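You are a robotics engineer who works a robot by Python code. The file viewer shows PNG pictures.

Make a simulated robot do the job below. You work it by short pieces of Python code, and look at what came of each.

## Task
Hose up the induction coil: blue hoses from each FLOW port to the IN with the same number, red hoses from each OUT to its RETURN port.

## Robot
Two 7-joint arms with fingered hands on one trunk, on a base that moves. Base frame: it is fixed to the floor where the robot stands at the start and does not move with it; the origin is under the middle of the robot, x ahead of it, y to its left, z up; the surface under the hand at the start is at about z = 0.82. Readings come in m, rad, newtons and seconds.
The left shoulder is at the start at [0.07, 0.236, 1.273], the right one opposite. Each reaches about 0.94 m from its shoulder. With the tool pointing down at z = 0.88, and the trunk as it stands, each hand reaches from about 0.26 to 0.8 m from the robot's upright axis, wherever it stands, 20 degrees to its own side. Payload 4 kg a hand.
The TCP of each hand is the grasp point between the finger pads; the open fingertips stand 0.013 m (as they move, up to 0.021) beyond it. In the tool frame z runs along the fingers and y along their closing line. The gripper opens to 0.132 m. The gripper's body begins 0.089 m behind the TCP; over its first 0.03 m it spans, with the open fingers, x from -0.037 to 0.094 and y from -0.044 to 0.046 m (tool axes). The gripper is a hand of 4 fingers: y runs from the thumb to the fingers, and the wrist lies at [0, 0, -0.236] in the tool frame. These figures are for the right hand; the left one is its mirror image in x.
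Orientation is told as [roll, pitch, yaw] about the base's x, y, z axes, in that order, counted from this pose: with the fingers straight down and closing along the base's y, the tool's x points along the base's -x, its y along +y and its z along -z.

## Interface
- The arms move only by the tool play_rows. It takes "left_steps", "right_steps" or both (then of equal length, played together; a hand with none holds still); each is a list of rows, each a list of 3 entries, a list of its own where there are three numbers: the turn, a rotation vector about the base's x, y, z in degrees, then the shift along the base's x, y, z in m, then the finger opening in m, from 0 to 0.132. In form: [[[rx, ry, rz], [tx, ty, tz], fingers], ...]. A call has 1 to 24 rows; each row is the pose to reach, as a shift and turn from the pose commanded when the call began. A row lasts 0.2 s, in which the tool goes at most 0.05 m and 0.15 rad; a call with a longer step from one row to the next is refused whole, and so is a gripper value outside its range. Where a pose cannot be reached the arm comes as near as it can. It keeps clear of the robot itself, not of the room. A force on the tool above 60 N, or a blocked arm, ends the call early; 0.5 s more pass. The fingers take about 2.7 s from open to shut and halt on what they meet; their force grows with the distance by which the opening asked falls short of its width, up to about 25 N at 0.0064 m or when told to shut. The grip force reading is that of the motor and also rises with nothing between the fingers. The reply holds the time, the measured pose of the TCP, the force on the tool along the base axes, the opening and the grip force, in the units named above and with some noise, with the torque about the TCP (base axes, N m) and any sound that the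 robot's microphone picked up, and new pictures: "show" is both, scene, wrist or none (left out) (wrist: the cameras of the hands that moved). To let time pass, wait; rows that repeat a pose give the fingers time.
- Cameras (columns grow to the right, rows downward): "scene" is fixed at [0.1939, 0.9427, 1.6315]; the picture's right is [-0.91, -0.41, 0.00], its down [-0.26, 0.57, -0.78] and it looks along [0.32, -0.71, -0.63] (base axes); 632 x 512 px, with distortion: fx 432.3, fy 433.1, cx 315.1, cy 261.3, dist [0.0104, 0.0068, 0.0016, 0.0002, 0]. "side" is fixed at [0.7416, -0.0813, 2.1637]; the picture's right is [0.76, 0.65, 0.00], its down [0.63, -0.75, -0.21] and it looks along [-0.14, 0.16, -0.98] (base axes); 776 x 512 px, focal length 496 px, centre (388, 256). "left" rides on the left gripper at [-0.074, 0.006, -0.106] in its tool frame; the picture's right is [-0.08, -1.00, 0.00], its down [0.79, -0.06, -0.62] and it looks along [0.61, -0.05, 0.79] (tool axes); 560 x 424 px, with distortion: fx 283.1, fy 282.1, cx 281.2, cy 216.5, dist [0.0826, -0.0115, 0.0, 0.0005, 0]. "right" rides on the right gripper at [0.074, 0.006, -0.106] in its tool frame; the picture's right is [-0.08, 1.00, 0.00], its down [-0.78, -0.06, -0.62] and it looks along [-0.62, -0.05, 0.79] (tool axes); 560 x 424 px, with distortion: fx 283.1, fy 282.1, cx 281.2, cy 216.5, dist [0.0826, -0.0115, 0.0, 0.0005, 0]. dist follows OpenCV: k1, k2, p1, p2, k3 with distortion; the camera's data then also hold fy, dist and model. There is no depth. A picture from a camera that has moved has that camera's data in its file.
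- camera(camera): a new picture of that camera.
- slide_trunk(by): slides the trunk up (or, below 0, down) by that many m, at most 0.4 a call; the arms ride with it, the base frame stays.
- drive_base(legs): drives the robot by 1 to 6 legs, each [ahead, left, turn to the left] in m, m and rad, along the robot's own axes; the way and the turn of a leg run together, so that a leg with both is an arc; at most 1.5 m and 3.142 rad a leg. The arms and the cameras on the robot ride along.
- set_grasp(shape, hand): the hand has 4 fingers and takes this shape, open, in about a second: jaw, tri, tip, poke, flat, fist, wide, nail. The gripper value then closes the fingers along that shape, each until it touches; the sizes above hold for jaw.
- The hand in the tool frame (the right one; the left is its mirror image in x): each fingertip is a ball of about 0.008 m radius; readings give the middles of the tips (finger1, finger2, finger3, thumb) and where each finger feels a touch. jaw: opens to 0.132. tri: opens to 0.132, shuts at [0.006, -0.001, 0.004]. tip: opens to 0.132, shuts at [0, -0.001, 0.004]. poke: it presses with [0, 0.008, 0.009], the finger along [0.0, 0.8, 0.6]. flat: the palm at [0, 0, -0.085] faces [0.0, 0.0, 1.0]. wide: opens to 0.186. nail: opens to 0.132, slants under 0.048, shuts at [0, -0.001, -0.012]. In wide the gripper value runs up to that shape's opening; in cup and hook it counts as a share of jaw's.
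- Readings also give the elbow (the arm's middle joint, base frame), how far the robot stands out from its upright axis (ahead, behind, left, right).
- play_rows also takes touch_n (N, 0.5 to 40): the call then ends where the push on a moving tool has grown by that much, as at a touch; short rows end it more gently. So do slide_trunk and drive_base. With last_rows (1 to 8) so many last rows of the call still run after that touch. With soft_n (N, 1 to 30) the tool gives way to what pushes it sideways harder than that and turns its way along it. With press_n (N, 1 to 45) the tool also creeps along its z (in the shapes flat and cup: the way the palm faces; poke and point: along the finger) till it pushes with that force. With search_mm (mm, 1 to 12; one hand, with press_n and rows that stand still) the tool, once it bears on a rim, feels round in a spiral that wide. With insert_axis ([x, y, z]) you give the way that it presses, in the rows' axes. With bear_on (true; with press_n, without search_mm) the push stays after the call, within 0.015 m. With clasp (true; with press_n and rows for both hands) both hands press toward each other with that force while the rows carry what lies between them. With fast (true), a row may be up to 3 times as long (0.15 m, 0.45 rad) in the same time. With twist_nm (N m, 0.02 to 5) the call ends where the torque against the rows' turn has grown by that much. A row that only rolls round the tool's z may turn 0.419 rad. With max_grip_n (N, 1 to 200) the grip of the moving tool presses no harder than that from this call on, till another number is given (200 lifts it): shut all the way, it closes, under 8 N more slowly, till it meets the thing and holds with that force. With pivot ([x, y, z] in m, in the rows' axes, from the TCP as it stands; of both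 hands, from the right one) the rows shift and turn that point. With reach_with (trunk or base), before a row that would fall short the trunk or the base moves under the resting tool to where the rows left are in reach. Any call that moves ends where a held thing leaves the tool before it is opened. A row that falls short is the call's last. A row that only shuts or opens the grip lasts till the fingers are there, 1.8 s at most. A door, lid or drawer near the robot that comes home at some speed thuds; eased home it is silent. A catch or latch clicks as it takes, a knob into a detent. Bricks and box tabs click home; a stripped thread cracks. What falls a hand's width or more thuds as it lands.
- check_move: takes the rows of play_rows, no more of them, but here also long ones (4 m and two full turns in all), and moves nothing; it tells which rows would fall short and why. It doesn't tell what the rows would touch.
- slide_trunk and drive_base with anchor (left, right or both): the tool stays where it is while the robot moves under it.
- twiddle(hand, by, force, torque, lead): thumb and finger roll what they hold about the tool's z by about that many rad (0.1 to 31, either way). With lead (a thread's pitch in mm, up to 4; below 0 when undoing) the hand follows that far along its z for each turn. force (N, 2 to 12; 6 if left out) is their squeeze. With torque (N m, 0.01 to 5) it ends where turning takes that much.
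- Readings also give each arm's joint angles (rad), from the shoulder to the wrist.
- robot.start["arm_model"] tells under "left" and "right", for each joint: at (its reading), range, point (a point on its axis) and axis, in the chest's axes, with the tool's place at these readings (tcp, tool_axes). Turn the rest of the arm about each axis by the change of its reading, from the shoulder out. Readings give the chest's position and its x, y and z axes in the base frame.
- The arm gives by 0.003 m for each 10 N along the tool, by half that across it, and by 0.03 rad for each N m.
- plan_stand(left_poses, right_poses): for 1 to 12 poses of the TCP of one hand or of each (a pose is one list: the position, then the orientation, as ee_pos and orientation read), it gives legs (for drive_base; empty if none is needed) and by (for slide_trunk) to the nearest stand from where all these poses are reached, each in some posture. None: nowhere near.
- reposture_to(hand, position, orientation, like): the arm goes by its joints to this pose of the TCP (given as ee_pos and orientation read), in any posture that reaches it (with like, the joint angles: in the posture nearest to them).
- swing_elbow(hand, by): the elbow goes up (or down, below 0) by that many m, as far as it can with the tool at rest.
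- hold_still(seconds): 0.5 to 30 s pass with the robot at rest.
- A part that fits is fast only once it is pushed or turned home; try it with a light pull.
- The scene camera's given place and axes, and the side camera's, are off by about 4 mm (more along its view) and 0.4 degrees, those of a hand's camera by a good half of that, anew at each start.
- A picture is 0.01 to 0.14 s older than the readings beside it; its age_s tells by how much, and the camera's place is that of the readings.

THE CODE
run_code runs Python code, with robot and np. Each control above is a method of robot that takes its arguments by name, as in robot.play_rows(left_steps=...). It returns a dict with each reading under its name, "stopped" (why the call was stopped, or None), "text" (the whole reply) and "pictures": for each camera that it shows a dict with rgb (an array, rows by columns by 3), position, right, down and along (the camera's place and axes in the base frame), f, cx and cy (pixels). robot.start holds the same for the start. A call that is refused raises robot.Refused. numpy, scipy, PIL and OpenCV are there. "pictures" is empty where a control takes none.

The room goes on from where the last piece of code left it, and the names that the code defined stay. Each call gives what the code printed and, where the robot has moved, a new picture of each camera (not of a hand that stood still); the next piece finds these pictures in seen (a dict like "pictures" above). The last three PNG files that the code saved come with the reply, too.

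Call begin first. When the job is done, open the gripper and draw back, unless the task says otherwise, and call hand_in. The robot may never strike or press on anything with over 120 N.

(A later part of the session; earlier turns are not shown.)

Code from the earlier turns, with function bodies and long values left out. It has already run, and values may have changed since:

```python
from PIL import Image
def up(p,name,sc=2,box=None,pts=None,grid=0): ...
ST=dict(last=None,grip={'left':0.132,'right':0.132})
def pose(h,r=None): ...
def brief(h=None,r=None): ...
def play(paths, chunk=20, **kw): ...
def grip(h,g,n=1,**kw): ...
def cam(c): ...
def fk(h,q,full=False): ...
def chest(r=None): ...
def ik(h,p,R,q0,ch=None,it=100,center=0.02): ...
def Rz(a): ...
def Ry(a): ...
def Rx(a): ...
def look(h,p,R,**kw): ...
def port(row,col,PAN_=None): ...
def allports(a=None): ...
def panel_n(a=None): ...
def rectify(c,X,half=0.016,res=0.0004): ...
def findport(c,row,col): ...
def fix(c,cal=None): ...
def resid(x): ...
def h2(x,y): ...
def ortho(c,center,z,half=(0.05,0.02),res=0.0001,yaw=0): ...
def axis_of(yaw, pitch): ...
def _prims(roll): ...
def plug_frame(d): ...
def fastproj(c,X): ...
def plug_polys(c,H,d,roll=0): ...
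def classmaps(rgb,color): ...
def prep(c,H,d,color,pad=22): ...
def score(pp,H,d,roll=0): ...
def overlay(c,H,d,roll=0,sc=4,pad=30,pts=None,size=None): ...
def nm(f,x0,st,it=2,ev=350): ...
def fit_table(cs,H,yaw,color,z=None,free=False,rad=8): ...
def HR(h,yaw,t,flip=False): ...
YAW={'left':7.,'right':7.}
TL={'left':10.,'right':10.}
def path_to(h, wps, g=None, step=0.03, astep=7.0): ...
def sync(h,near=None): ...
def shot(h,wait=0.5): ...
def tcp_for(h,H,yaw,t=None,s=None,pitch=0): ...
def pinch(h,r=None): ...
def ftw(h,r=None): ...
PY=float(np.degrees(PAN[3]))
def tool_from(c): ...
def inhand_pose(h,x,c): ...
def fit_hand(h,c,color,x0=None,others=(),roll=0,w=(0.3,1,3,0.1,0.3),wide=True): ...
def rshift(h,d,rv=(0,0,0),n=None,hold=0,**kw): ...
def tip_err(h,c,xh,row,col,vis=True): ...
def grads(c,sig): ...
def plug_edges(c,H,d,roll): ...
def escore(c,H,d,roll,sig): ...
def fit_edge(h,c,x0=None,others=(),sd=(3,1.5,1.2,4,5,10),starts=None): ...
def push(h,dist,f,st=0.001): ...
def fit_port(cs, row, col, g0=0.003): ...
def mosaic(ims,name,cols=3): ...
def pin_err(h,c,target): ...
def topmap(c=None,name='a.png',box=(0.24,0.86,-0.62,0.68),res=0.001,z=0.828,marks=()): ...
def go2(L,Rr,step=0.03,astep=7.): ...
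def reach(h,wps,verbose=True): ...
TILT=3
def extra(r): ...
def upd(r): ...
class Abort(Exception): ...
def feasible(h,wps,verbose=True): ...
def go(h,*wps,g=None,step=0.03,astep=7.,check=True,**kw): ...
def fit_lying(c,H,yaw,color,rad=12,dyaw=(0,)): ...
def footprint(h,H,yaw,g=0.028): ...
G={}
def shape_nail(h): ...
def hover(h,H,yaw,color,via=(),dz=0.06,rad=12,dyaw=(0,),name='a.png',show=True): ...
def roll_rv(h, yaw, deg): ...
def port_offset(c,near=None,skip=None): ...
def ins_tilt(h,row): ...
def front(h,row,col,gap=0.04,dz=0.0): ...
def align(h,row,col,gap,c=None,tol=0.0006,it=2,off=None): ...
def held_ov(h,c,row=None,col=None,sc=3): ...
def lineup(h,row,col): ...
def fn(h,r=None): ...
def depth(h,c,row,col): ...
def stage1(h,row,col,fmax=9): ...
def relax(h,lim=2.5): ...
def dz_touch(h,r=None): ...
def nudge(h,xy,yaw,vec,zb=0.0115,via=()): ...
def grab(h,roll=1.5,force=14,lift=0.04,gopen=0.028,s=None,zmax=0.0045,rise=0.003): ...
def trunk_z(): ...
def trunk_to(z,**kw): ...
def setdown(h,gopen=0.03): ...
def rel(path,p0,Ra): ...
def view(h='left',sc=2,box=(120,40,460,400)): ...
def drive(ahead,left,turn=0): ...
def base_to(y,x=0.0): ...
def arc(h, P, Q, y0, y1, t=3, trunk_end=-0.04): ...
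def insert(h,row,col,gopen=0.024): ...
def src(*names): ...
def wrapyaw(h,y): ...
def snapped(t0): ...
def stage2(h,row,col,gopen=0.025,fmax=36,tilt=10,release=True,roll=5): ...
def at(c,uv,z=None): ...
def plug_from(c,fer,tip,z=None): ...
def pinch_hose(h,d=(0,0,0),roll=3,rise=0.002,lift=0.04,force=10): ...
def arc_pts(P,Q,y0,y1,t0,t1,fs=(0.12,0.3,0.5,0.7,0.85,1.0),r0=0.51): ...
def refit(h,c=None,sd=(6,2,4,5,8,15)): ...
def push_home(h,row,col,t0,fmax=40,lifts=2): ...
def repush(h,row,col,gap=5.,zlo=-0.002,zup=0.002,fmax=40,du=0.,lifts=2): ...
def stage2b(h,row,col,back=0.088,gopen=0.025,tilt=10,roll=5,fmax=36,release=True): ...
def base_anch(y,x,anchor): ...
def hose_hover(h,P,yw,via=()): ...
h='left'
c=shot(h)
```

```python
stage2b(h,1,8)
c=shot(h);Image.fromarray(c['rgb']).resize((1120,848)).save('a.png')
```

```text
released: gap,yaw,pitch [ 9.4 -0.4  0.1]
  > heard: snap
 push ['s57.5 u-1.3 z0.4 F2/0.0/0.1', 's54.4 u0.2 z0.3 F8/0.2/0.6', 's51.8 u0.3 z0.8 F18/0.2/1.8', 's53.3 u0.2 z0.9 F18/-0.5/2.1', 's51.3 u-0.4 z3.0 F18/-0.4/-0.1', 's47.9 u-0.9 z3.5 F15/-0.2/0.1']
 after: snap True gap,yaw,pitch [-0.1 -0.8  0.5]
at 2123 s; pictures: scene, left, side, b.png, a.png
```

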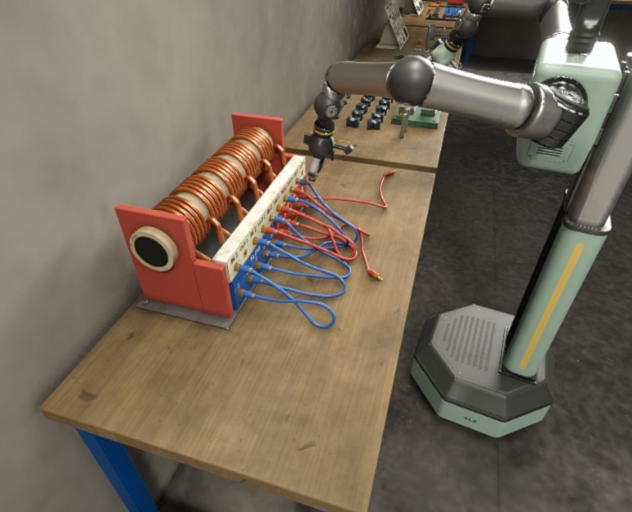

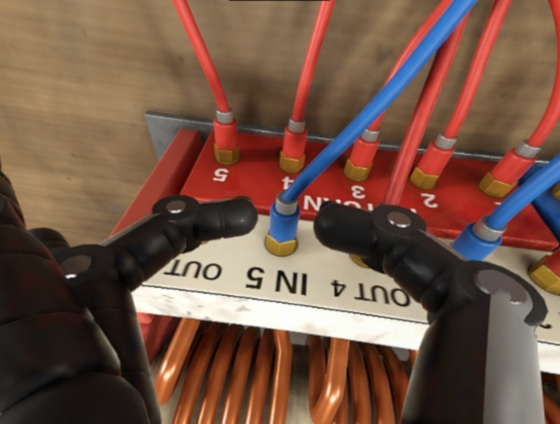

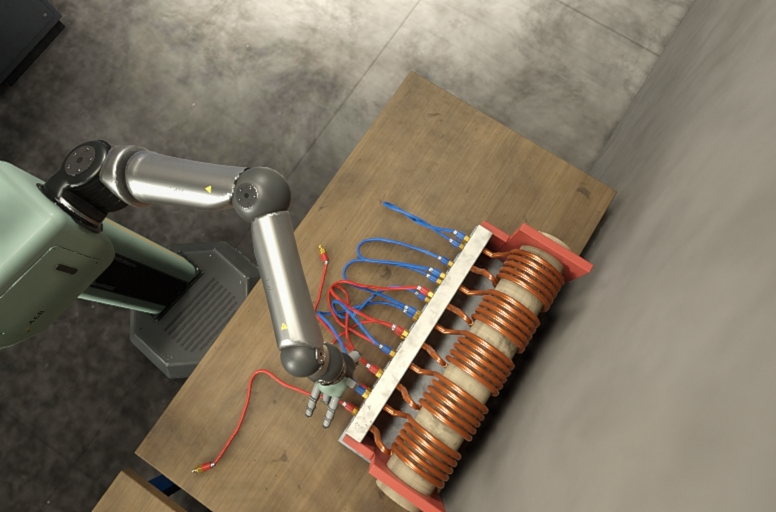

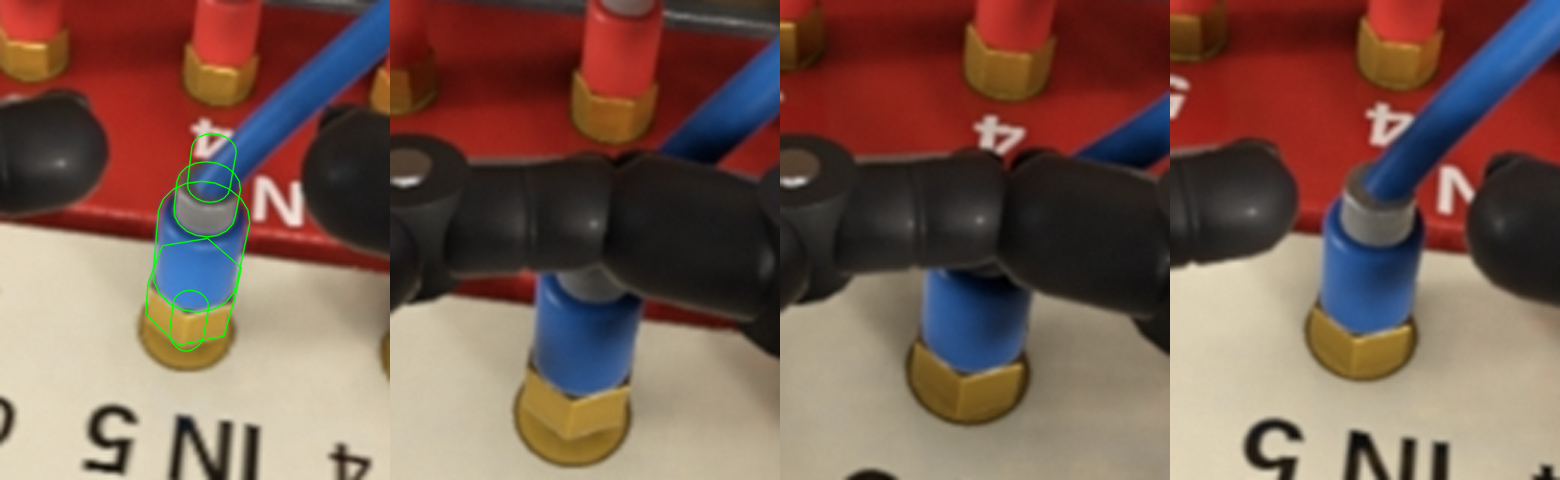

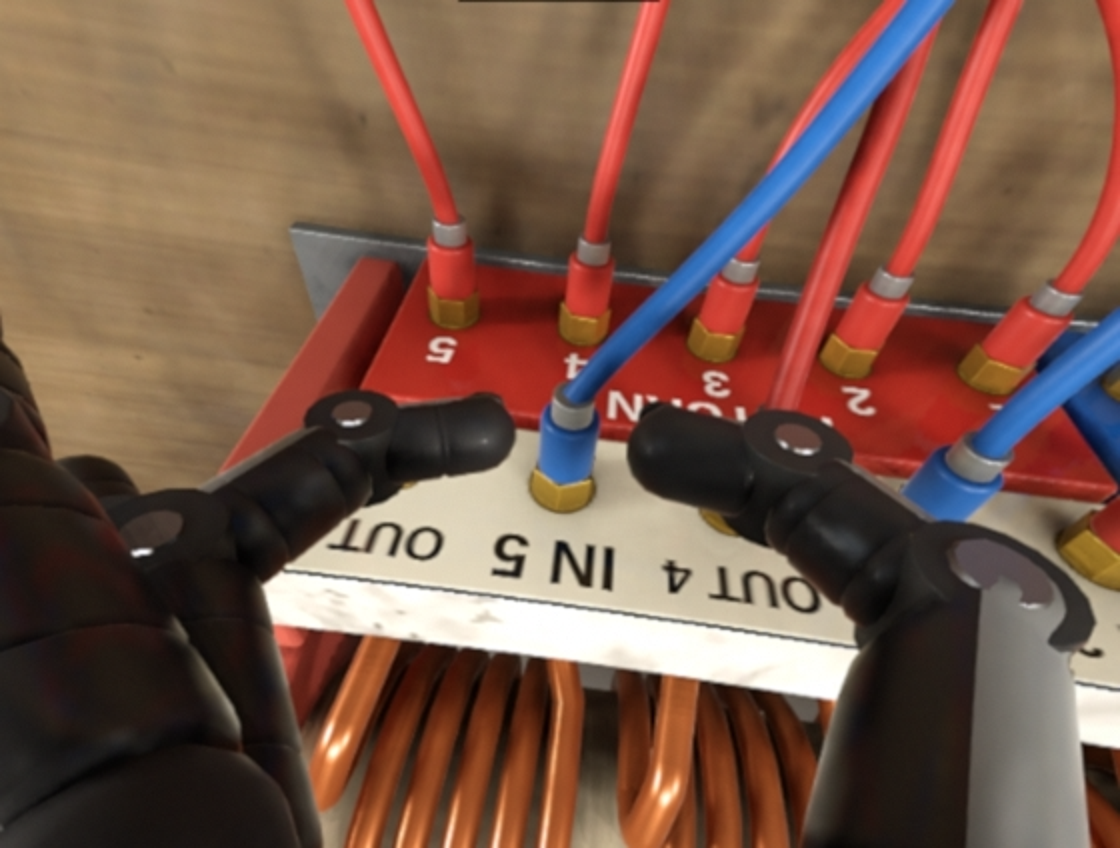

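```python
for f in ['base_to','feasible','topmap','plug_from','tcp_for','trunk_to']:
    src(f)
print(pose('left')[0],YAW,TL,TILT)
print(pose('right')[0])
topmap(None,'a.png',(0.30,0.78,-0.70,0.40),0.001) if False else None
```

```text
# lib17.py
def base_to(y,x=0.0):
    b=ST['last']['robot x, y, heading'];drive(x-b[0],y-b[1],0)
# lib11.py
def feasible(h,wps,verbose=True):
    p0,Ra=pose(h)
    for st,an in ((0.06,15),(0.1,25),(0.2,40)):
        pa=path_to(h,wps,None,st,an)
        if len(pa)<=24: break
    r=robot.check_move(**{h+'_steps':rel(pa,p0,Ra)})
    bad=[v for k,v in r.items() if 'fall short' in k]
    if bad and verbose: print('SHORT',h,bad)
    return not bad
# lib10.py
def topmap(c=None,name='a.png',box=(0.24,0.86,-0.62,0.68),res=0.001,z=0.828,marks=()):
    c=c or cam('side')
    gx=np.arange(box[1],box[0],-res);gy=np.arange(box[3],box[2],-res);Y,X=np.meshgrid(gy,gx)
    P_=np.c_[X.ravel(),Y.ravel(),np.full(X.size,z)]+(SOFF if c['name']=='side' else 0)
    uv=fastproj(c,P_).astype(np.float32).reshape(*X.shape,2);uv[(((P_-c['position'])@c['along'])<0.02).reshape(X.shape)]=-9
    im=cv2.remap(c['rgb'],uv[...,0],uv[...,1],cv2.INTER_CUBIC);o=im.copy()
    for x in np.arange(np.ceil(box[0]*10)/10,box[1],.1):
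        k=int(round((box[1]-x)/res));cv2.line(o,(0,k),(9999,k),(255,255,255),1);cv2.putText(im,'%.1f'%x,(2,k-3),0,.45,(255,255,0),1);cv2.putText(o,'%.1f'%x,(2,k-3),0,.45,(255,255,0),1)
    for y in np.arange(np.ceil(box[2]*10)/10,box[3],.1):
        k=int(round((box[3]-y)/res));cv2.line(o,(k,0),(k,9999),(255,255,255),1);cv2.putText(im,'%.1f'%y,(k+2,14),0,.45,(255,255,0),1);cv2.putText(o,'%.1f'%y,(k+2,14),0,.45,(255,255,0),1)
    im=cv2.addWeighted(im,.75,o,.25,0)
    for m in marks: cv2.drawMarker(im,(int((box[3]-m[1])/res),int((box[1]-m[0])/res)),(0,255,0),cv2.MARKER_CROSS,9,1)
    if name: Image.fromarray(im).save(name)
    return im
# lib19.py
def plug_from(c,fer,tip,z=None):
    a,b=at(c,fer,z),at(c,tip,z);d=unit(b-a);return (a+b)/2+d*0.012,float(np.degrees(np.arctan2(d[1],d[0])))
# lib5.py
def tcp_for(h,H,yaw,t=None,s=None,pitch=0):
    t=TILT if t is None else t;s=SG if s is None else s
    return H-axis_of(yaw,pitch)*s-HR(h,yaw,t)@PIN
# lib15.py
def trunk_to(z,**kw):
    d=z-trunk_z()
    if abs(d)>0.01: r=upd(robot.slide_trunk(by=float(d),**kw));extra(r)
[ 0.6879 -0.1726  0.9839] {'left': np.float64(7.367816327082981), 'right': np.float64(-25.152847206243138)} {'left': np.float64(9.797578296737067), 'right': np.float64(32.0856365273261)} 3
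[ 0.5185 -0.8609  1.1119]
at 2123 s; pictures: none, as the robot has not moved
```

```python
r=rshift(h,[-0.01,0,0.05]);sync(h)
go(h,([0.58,-0.33,1.04],-30,5))
c=cam('side');im=topmap(c,None,(0.26,0.82,-0.72,0.42),0.0008);Image.fromarray(im).save('a.png')
print(ST['last']['left_joint angles'])
```

```text
[2.037, 0.353, -1.965, 1.689, -1.229, 0.339, 0.815]
at 2126 s; pictures: scene, left, side, a.png
```

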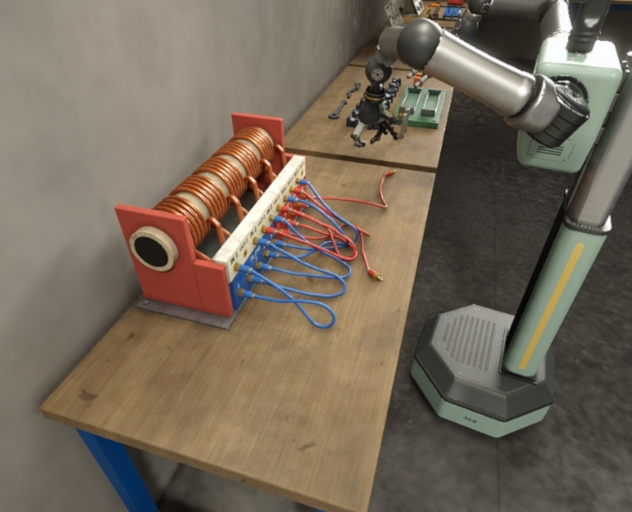

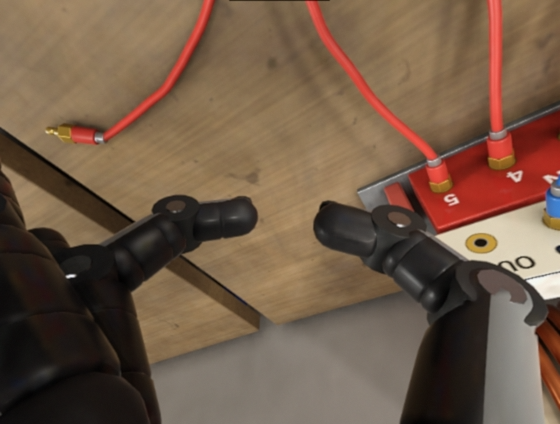

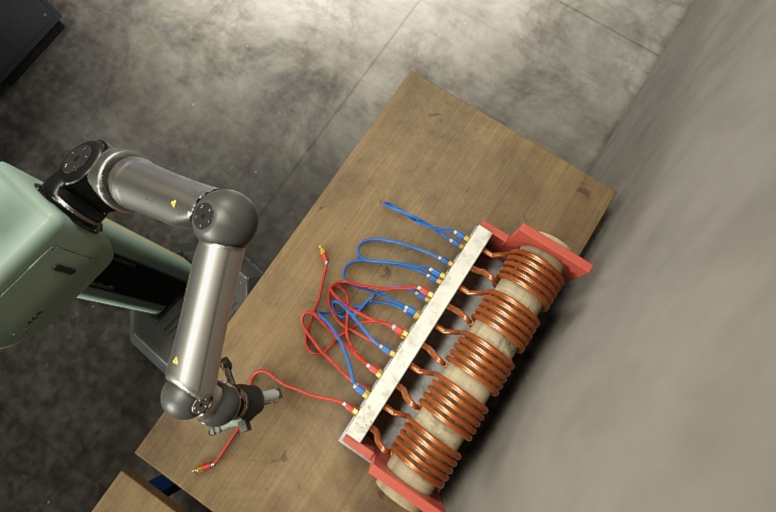

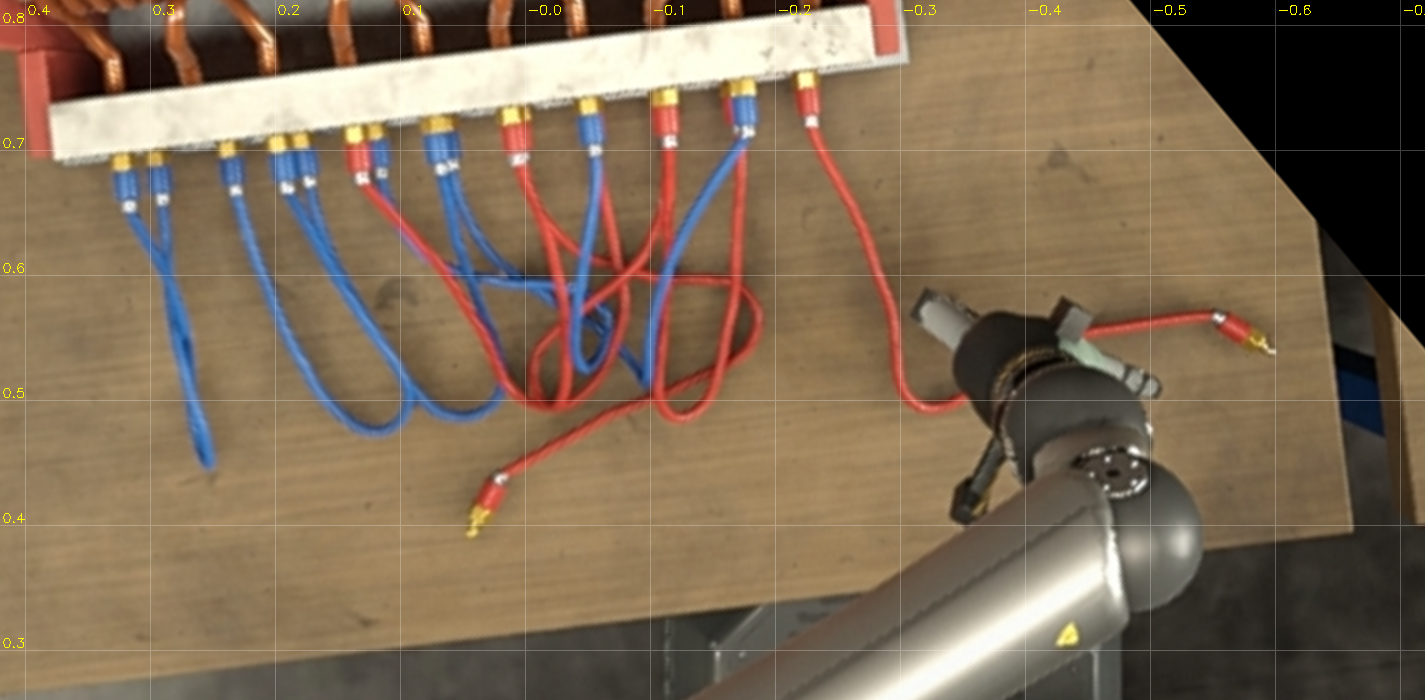

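```python
c=shot(h)
H,yw=plug_from(c,(99,137),(47,131));print(H,yw)
base_to(-0.5,0.03)
sync(h);sync('right')
print(pose('left')[0],ST['last']['robot x, y, heading'])
f=hover(h,H[:2],yw,'red',dyaw=(-8,0,8))
```

```text
[ 0.5469 -0.5893  0.829 ] -120.95558872406068
base [0.0342, -0.4968, -0.007]
[ 0.5914 -0.4256  1.0389] [0.0342, -0.4968, -0.007]
hover [ 0.5448 -0.5841  0.8294] yaw -123.0 pitch 2.0 roll -18.5 v 1158 e 65
at 2133 s; pictures: scene, right, left, side, a.png
```

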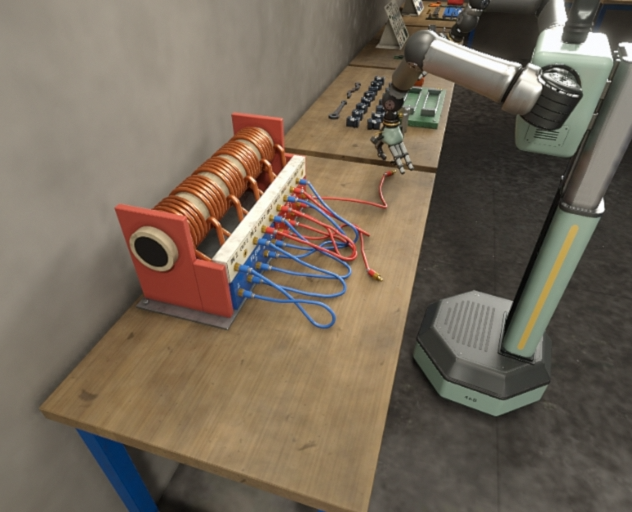

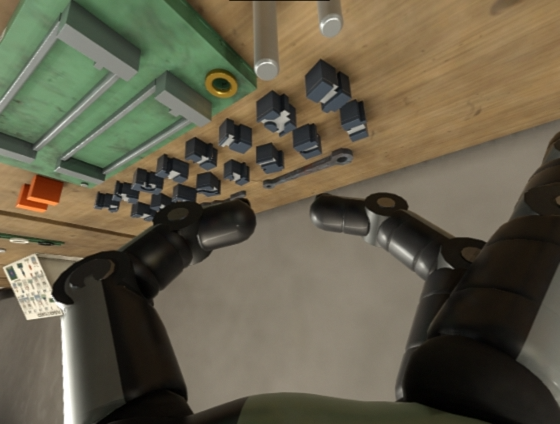

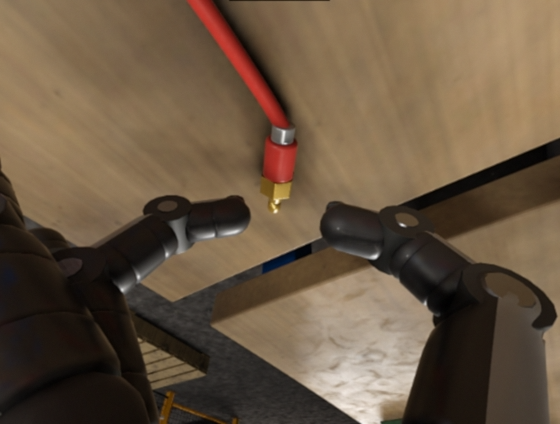

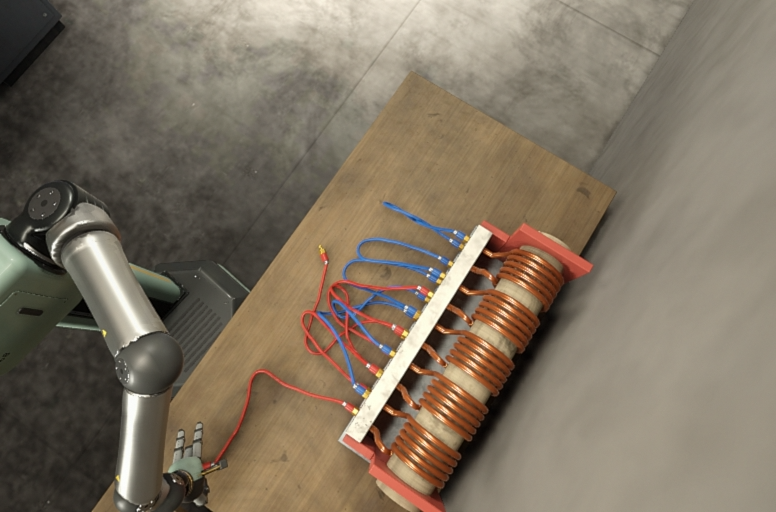

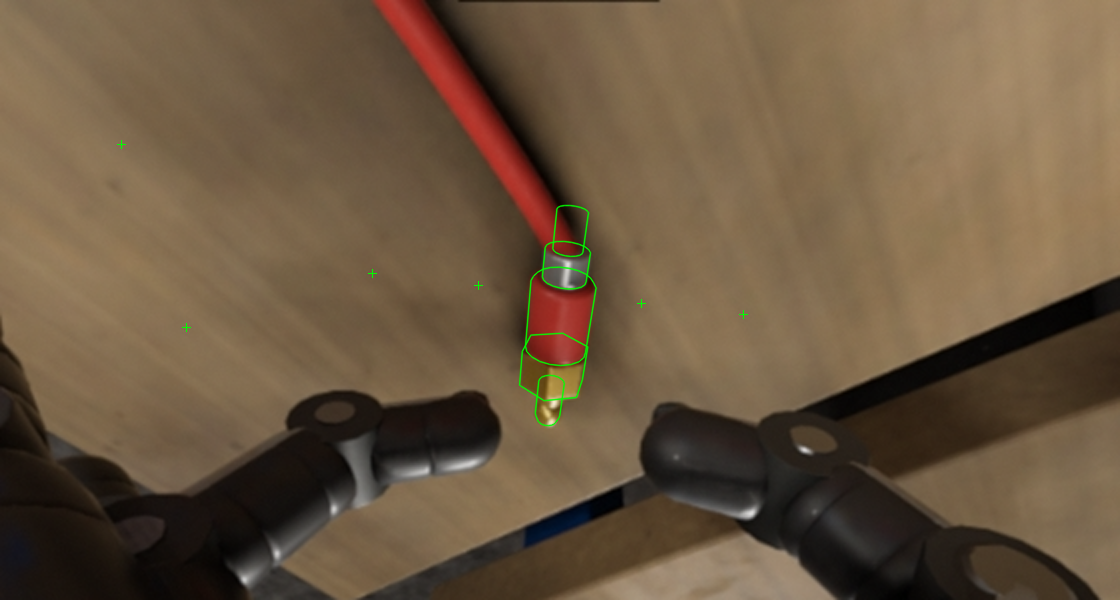

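```python
xh=grab(h)
print(pose('right')[0],trunk_z())
```

```text
down: ball height -0.4 mm [0.5, 1.1, 3.6] [None, None, None, [-0.003, -0.0214, -0.0029]]
 open: xh [ 29.4  -0.5  -3.5   0.   -1.4 -17.1] e 98 True
 shut 0.0137 [0.6, 0.6, -0.2] ([0.0001, 0.0071, -0.0124], [-0.0001, -0.0114, -0.0122])
 xh [ 30.    1.5  -4.7  -0.   -1.2 -15. ] e 114 dz None w 0.0118
[ 0.5311 -0.9576  1.1116] -0.0118999999999998
at 2146 s; pictures: scene, left, side, b.png
```

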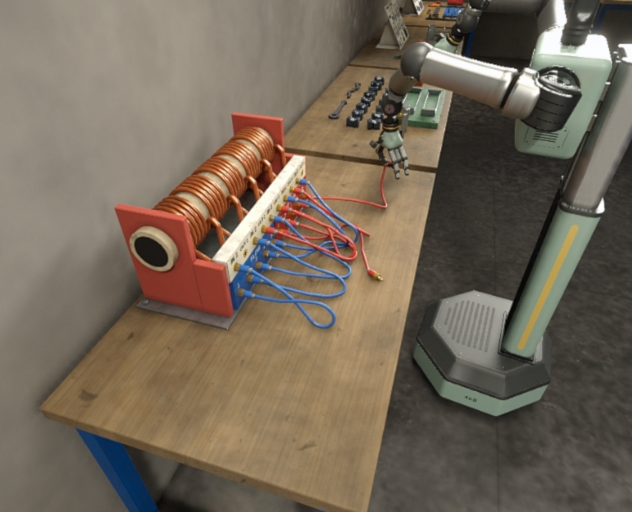

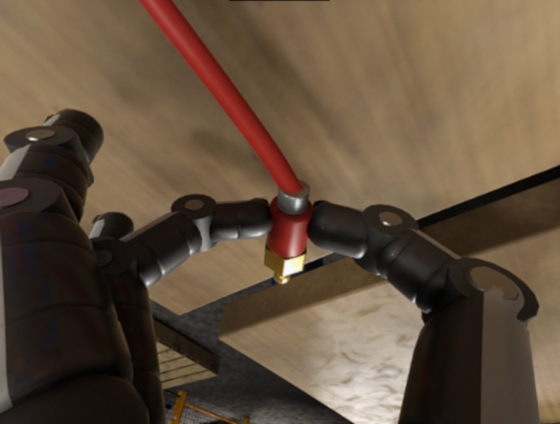

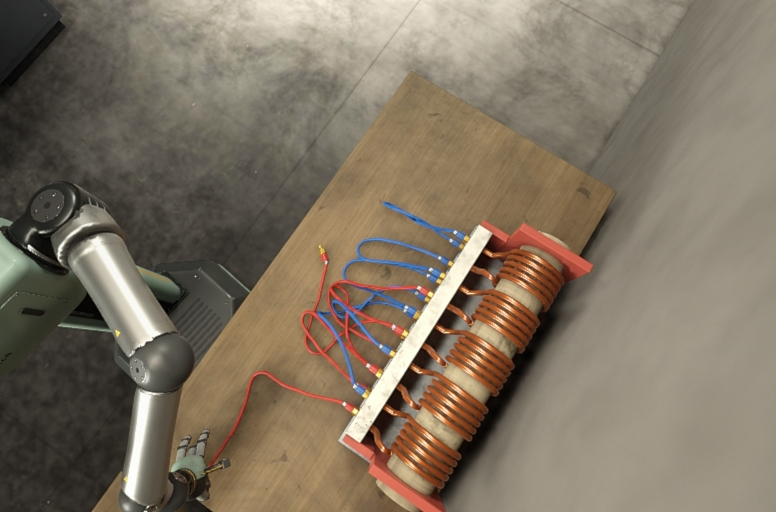

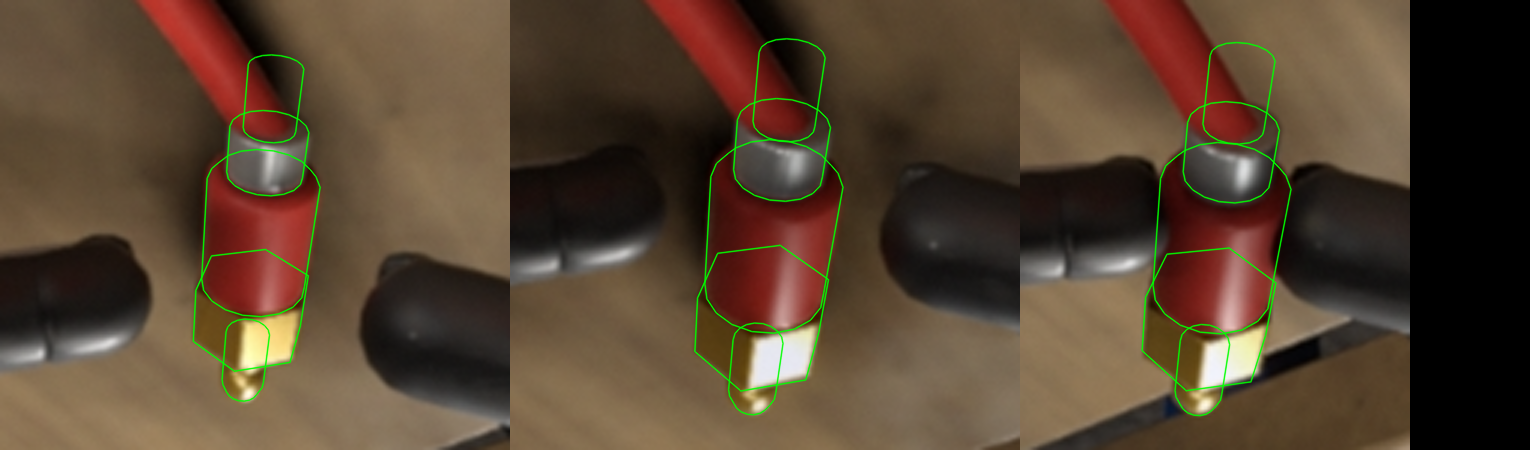

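```python
go(h,([0.56,-0.53,0.94],-105,4),([0.58,-0.46,0.99],-65,5),([0.61,-0.38,1.0],-30,6),step=0.025)
print(ST['last']['left_force'])
go(h,([0.65,-0.28,1.0],-3,8),front(h,1,9,0.03,0.025),step=0.025)
c=shot(h);refit(h,c);Image.fromarray(c['rgb']).resize((1120,848)).save('a.png')
```

```text
[1.3, -0.7, -0.3]
 xh [ 29.7   1.6  -4.1  -0.2  -3.2 -20.3] e 100 dz None w 0.0117
at 2152 s; pictures: scene, left, side, a.png
```

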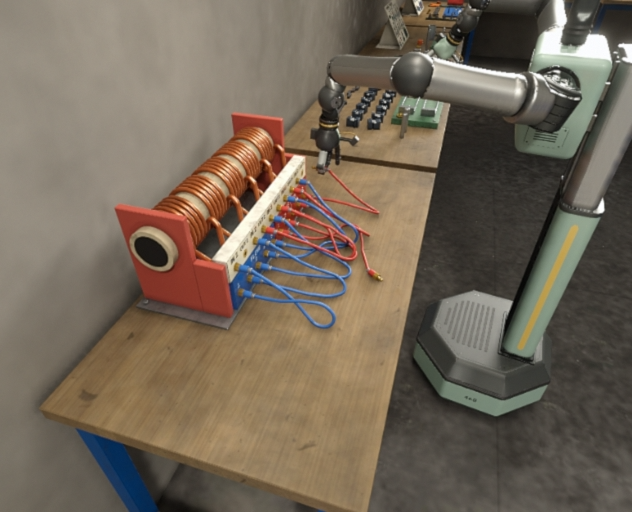

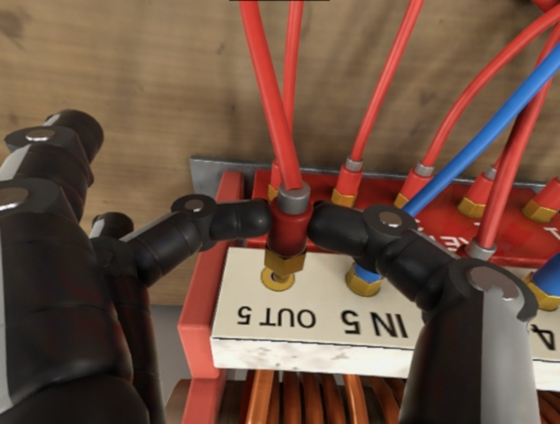

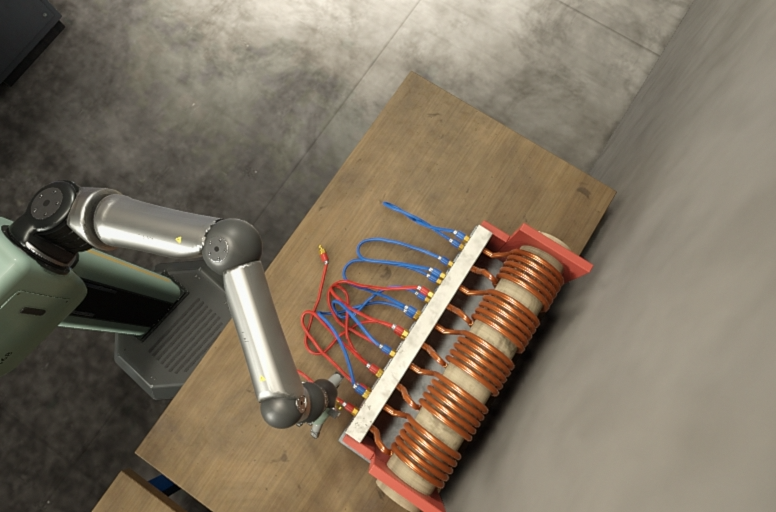

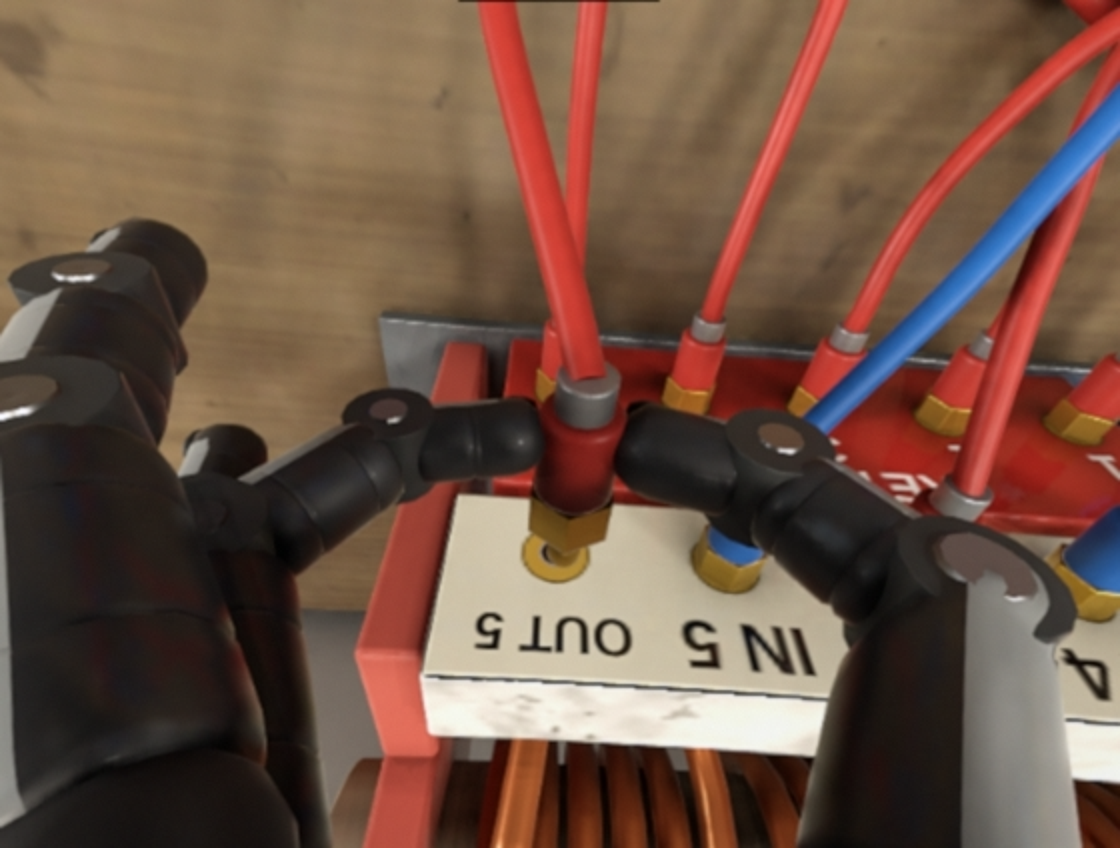

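```python
lineup(h,1,9);stage1(h,1,9);stage2(h,1,9)
c=shot(h);Image.fromarray(c['rgb']).resize((1120,848)).save('a.png')
```

```text
xh [ 29.5   1.6  -4.   -0.2  -3.2 -20.1] e 103 dz None w 0.0117
 aligned 0.016 [-0.8 -0.7 -0.6] ang 0.2 off [0. 0. 0.] 0
 xh [ 29.2   1.6  -4.   -0.5  -3.3 -22.7] e 102 dz None w 0.0117
 aligned 0.004 [ 1.5 -1.6 -0.1] ang 0.3 off [0. 0. 0.] 0
 stage1 [(4.2, -0.0), (6.0, 0.8), (8.1, 3.7), (9.3, 5.4), (11.7, 5.7)] [11.7 -0.3 -0.8] [-4.4, -0.8, -0.8]
 released: gap,yaw,pitch [ 6.6 -0.5  2.2]
  > heard: snap
 push ['s56.1 u-1.0 z0.3 F-0/-0.2/0.0', 's53.4 u-1.0 z0.3 F8/-1.1/0.6', 's52.7 u-0.4 z-0.7 F19/-0.7/-0.6', 's52.3 u-1.4 z1.4 F20/-1.5/-0.8', 's52.3 u0.5 z1.9 F19/-1.3/-0.7', 's47.9 u-0.8 z2.7 F18/-0.4/-0.1']
 after: snap True gap,yaw,pitch [-1.3 -1.7  2.2]
at 2183 s; pictures: scene, left, side, b.png, a.png
```

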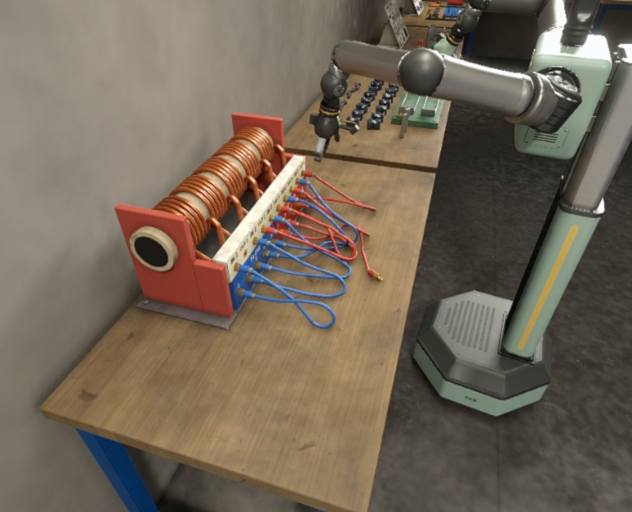

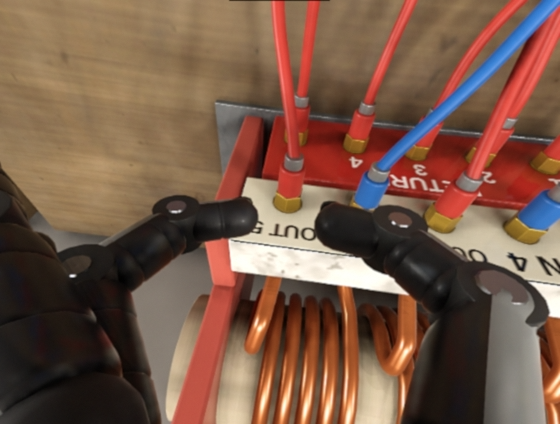

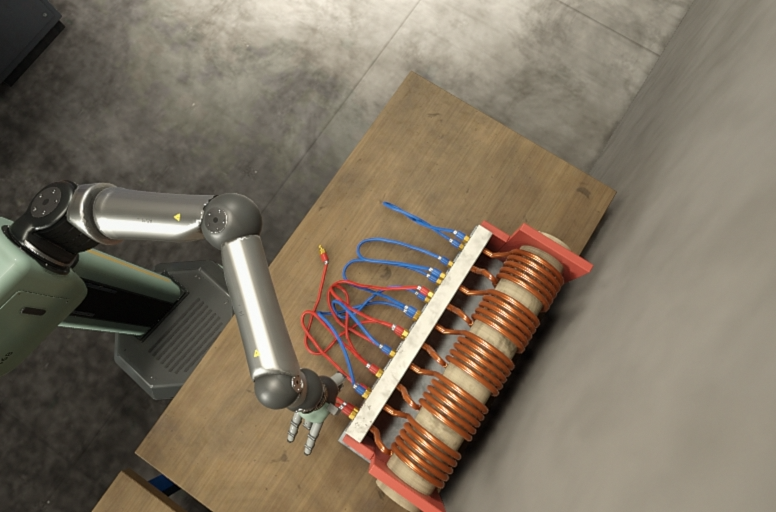

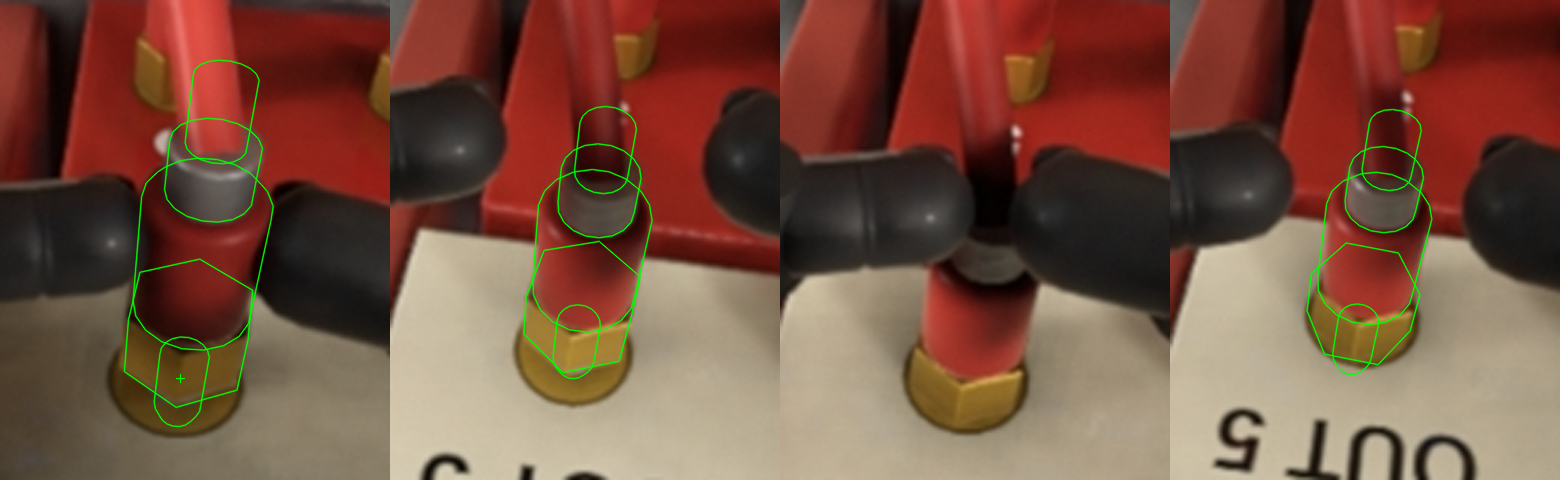

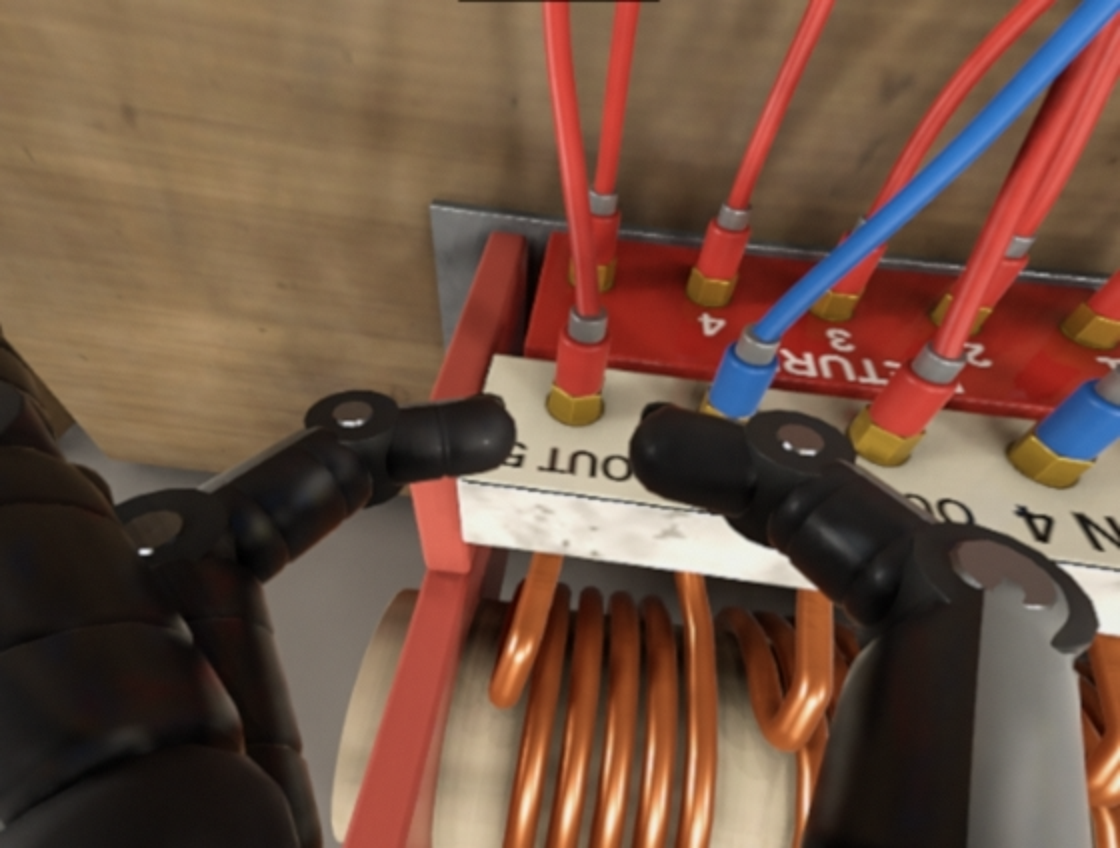

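```python
sync(h)
go(h,([0.60,-0.33,1.05],PY,8))
base_to(-0.12,0.0)
sync(h);sync('right')
print(pose(h)[0])
go(h,([0.60,-0.03,1.03],PY,0))
c=shot(h);Image.fromarray(c['rgb']).resize((1120,848),Image.BICUBIC).save('a.png')
```

```text
base [-0.0016, -0.1197, -0.0]
[0.569  0.0452 1.0486]
at 2189 s; pictures: scene, right, left, side, a.png
```

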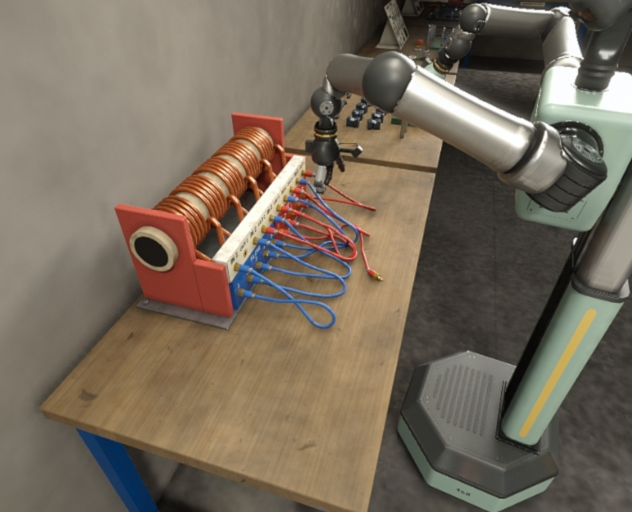

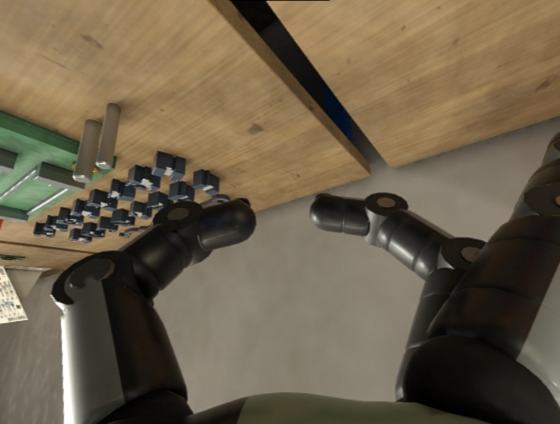

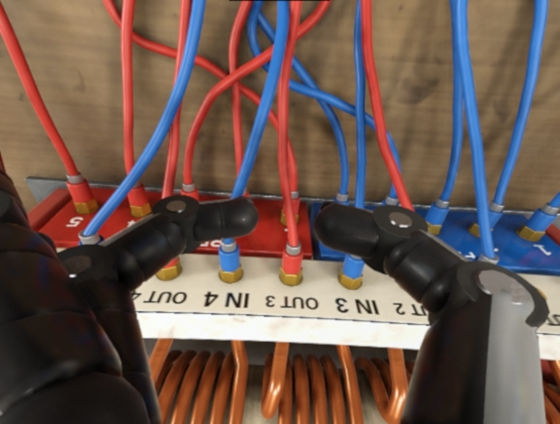

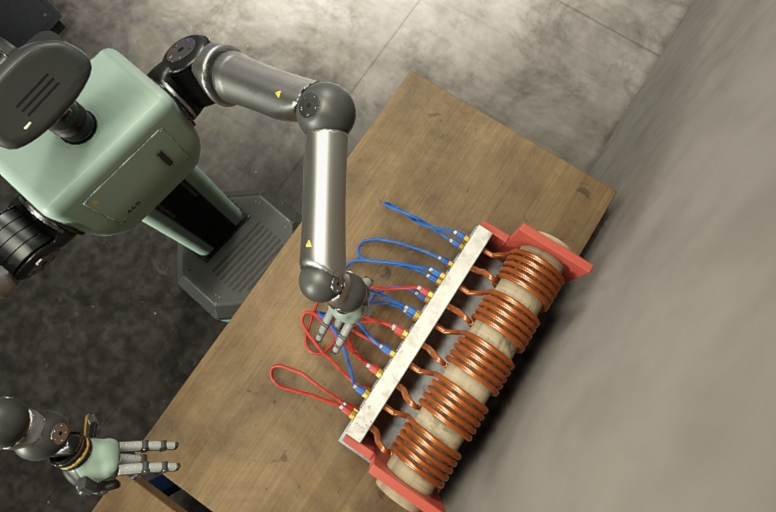

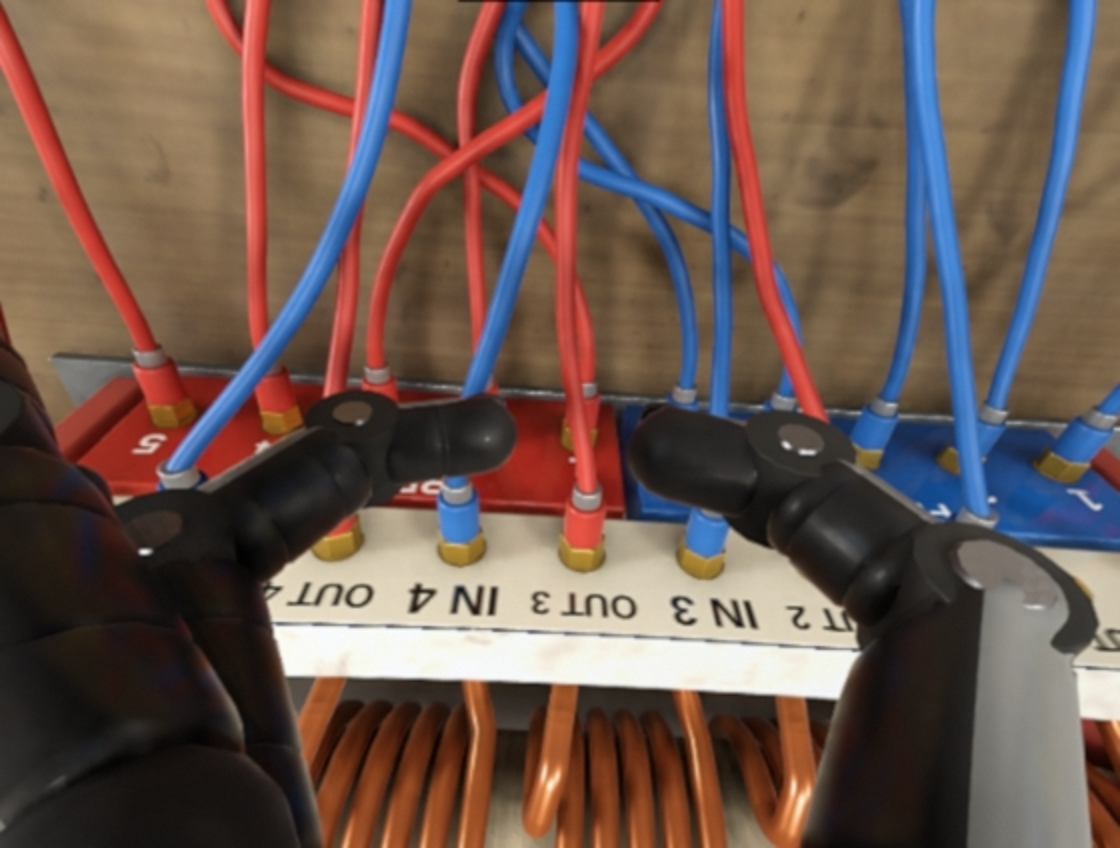

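```python
go(h,([0.50,-0.04,1.0],PY,0))
c=shot(h);Image.fromarray(c['rgb']).resize((1120,848),Image.BICUBIC).save('a.png')
go(h,([0.50,-0.10,0.99],PY-20,0))
c=shot(h);Image.fromarray(c['rgb']).resize((1120,848),Image.BICUBIC).save('b.png')
c=cam('scene');Image.fromarray(c['rgb'][150:350,220:420]).resize((1000,1000),Image.BICUBIC).save('c.png')
```

```text
at 2192 s; pictures: scene, left, side, a.png, b.png, c.png
```

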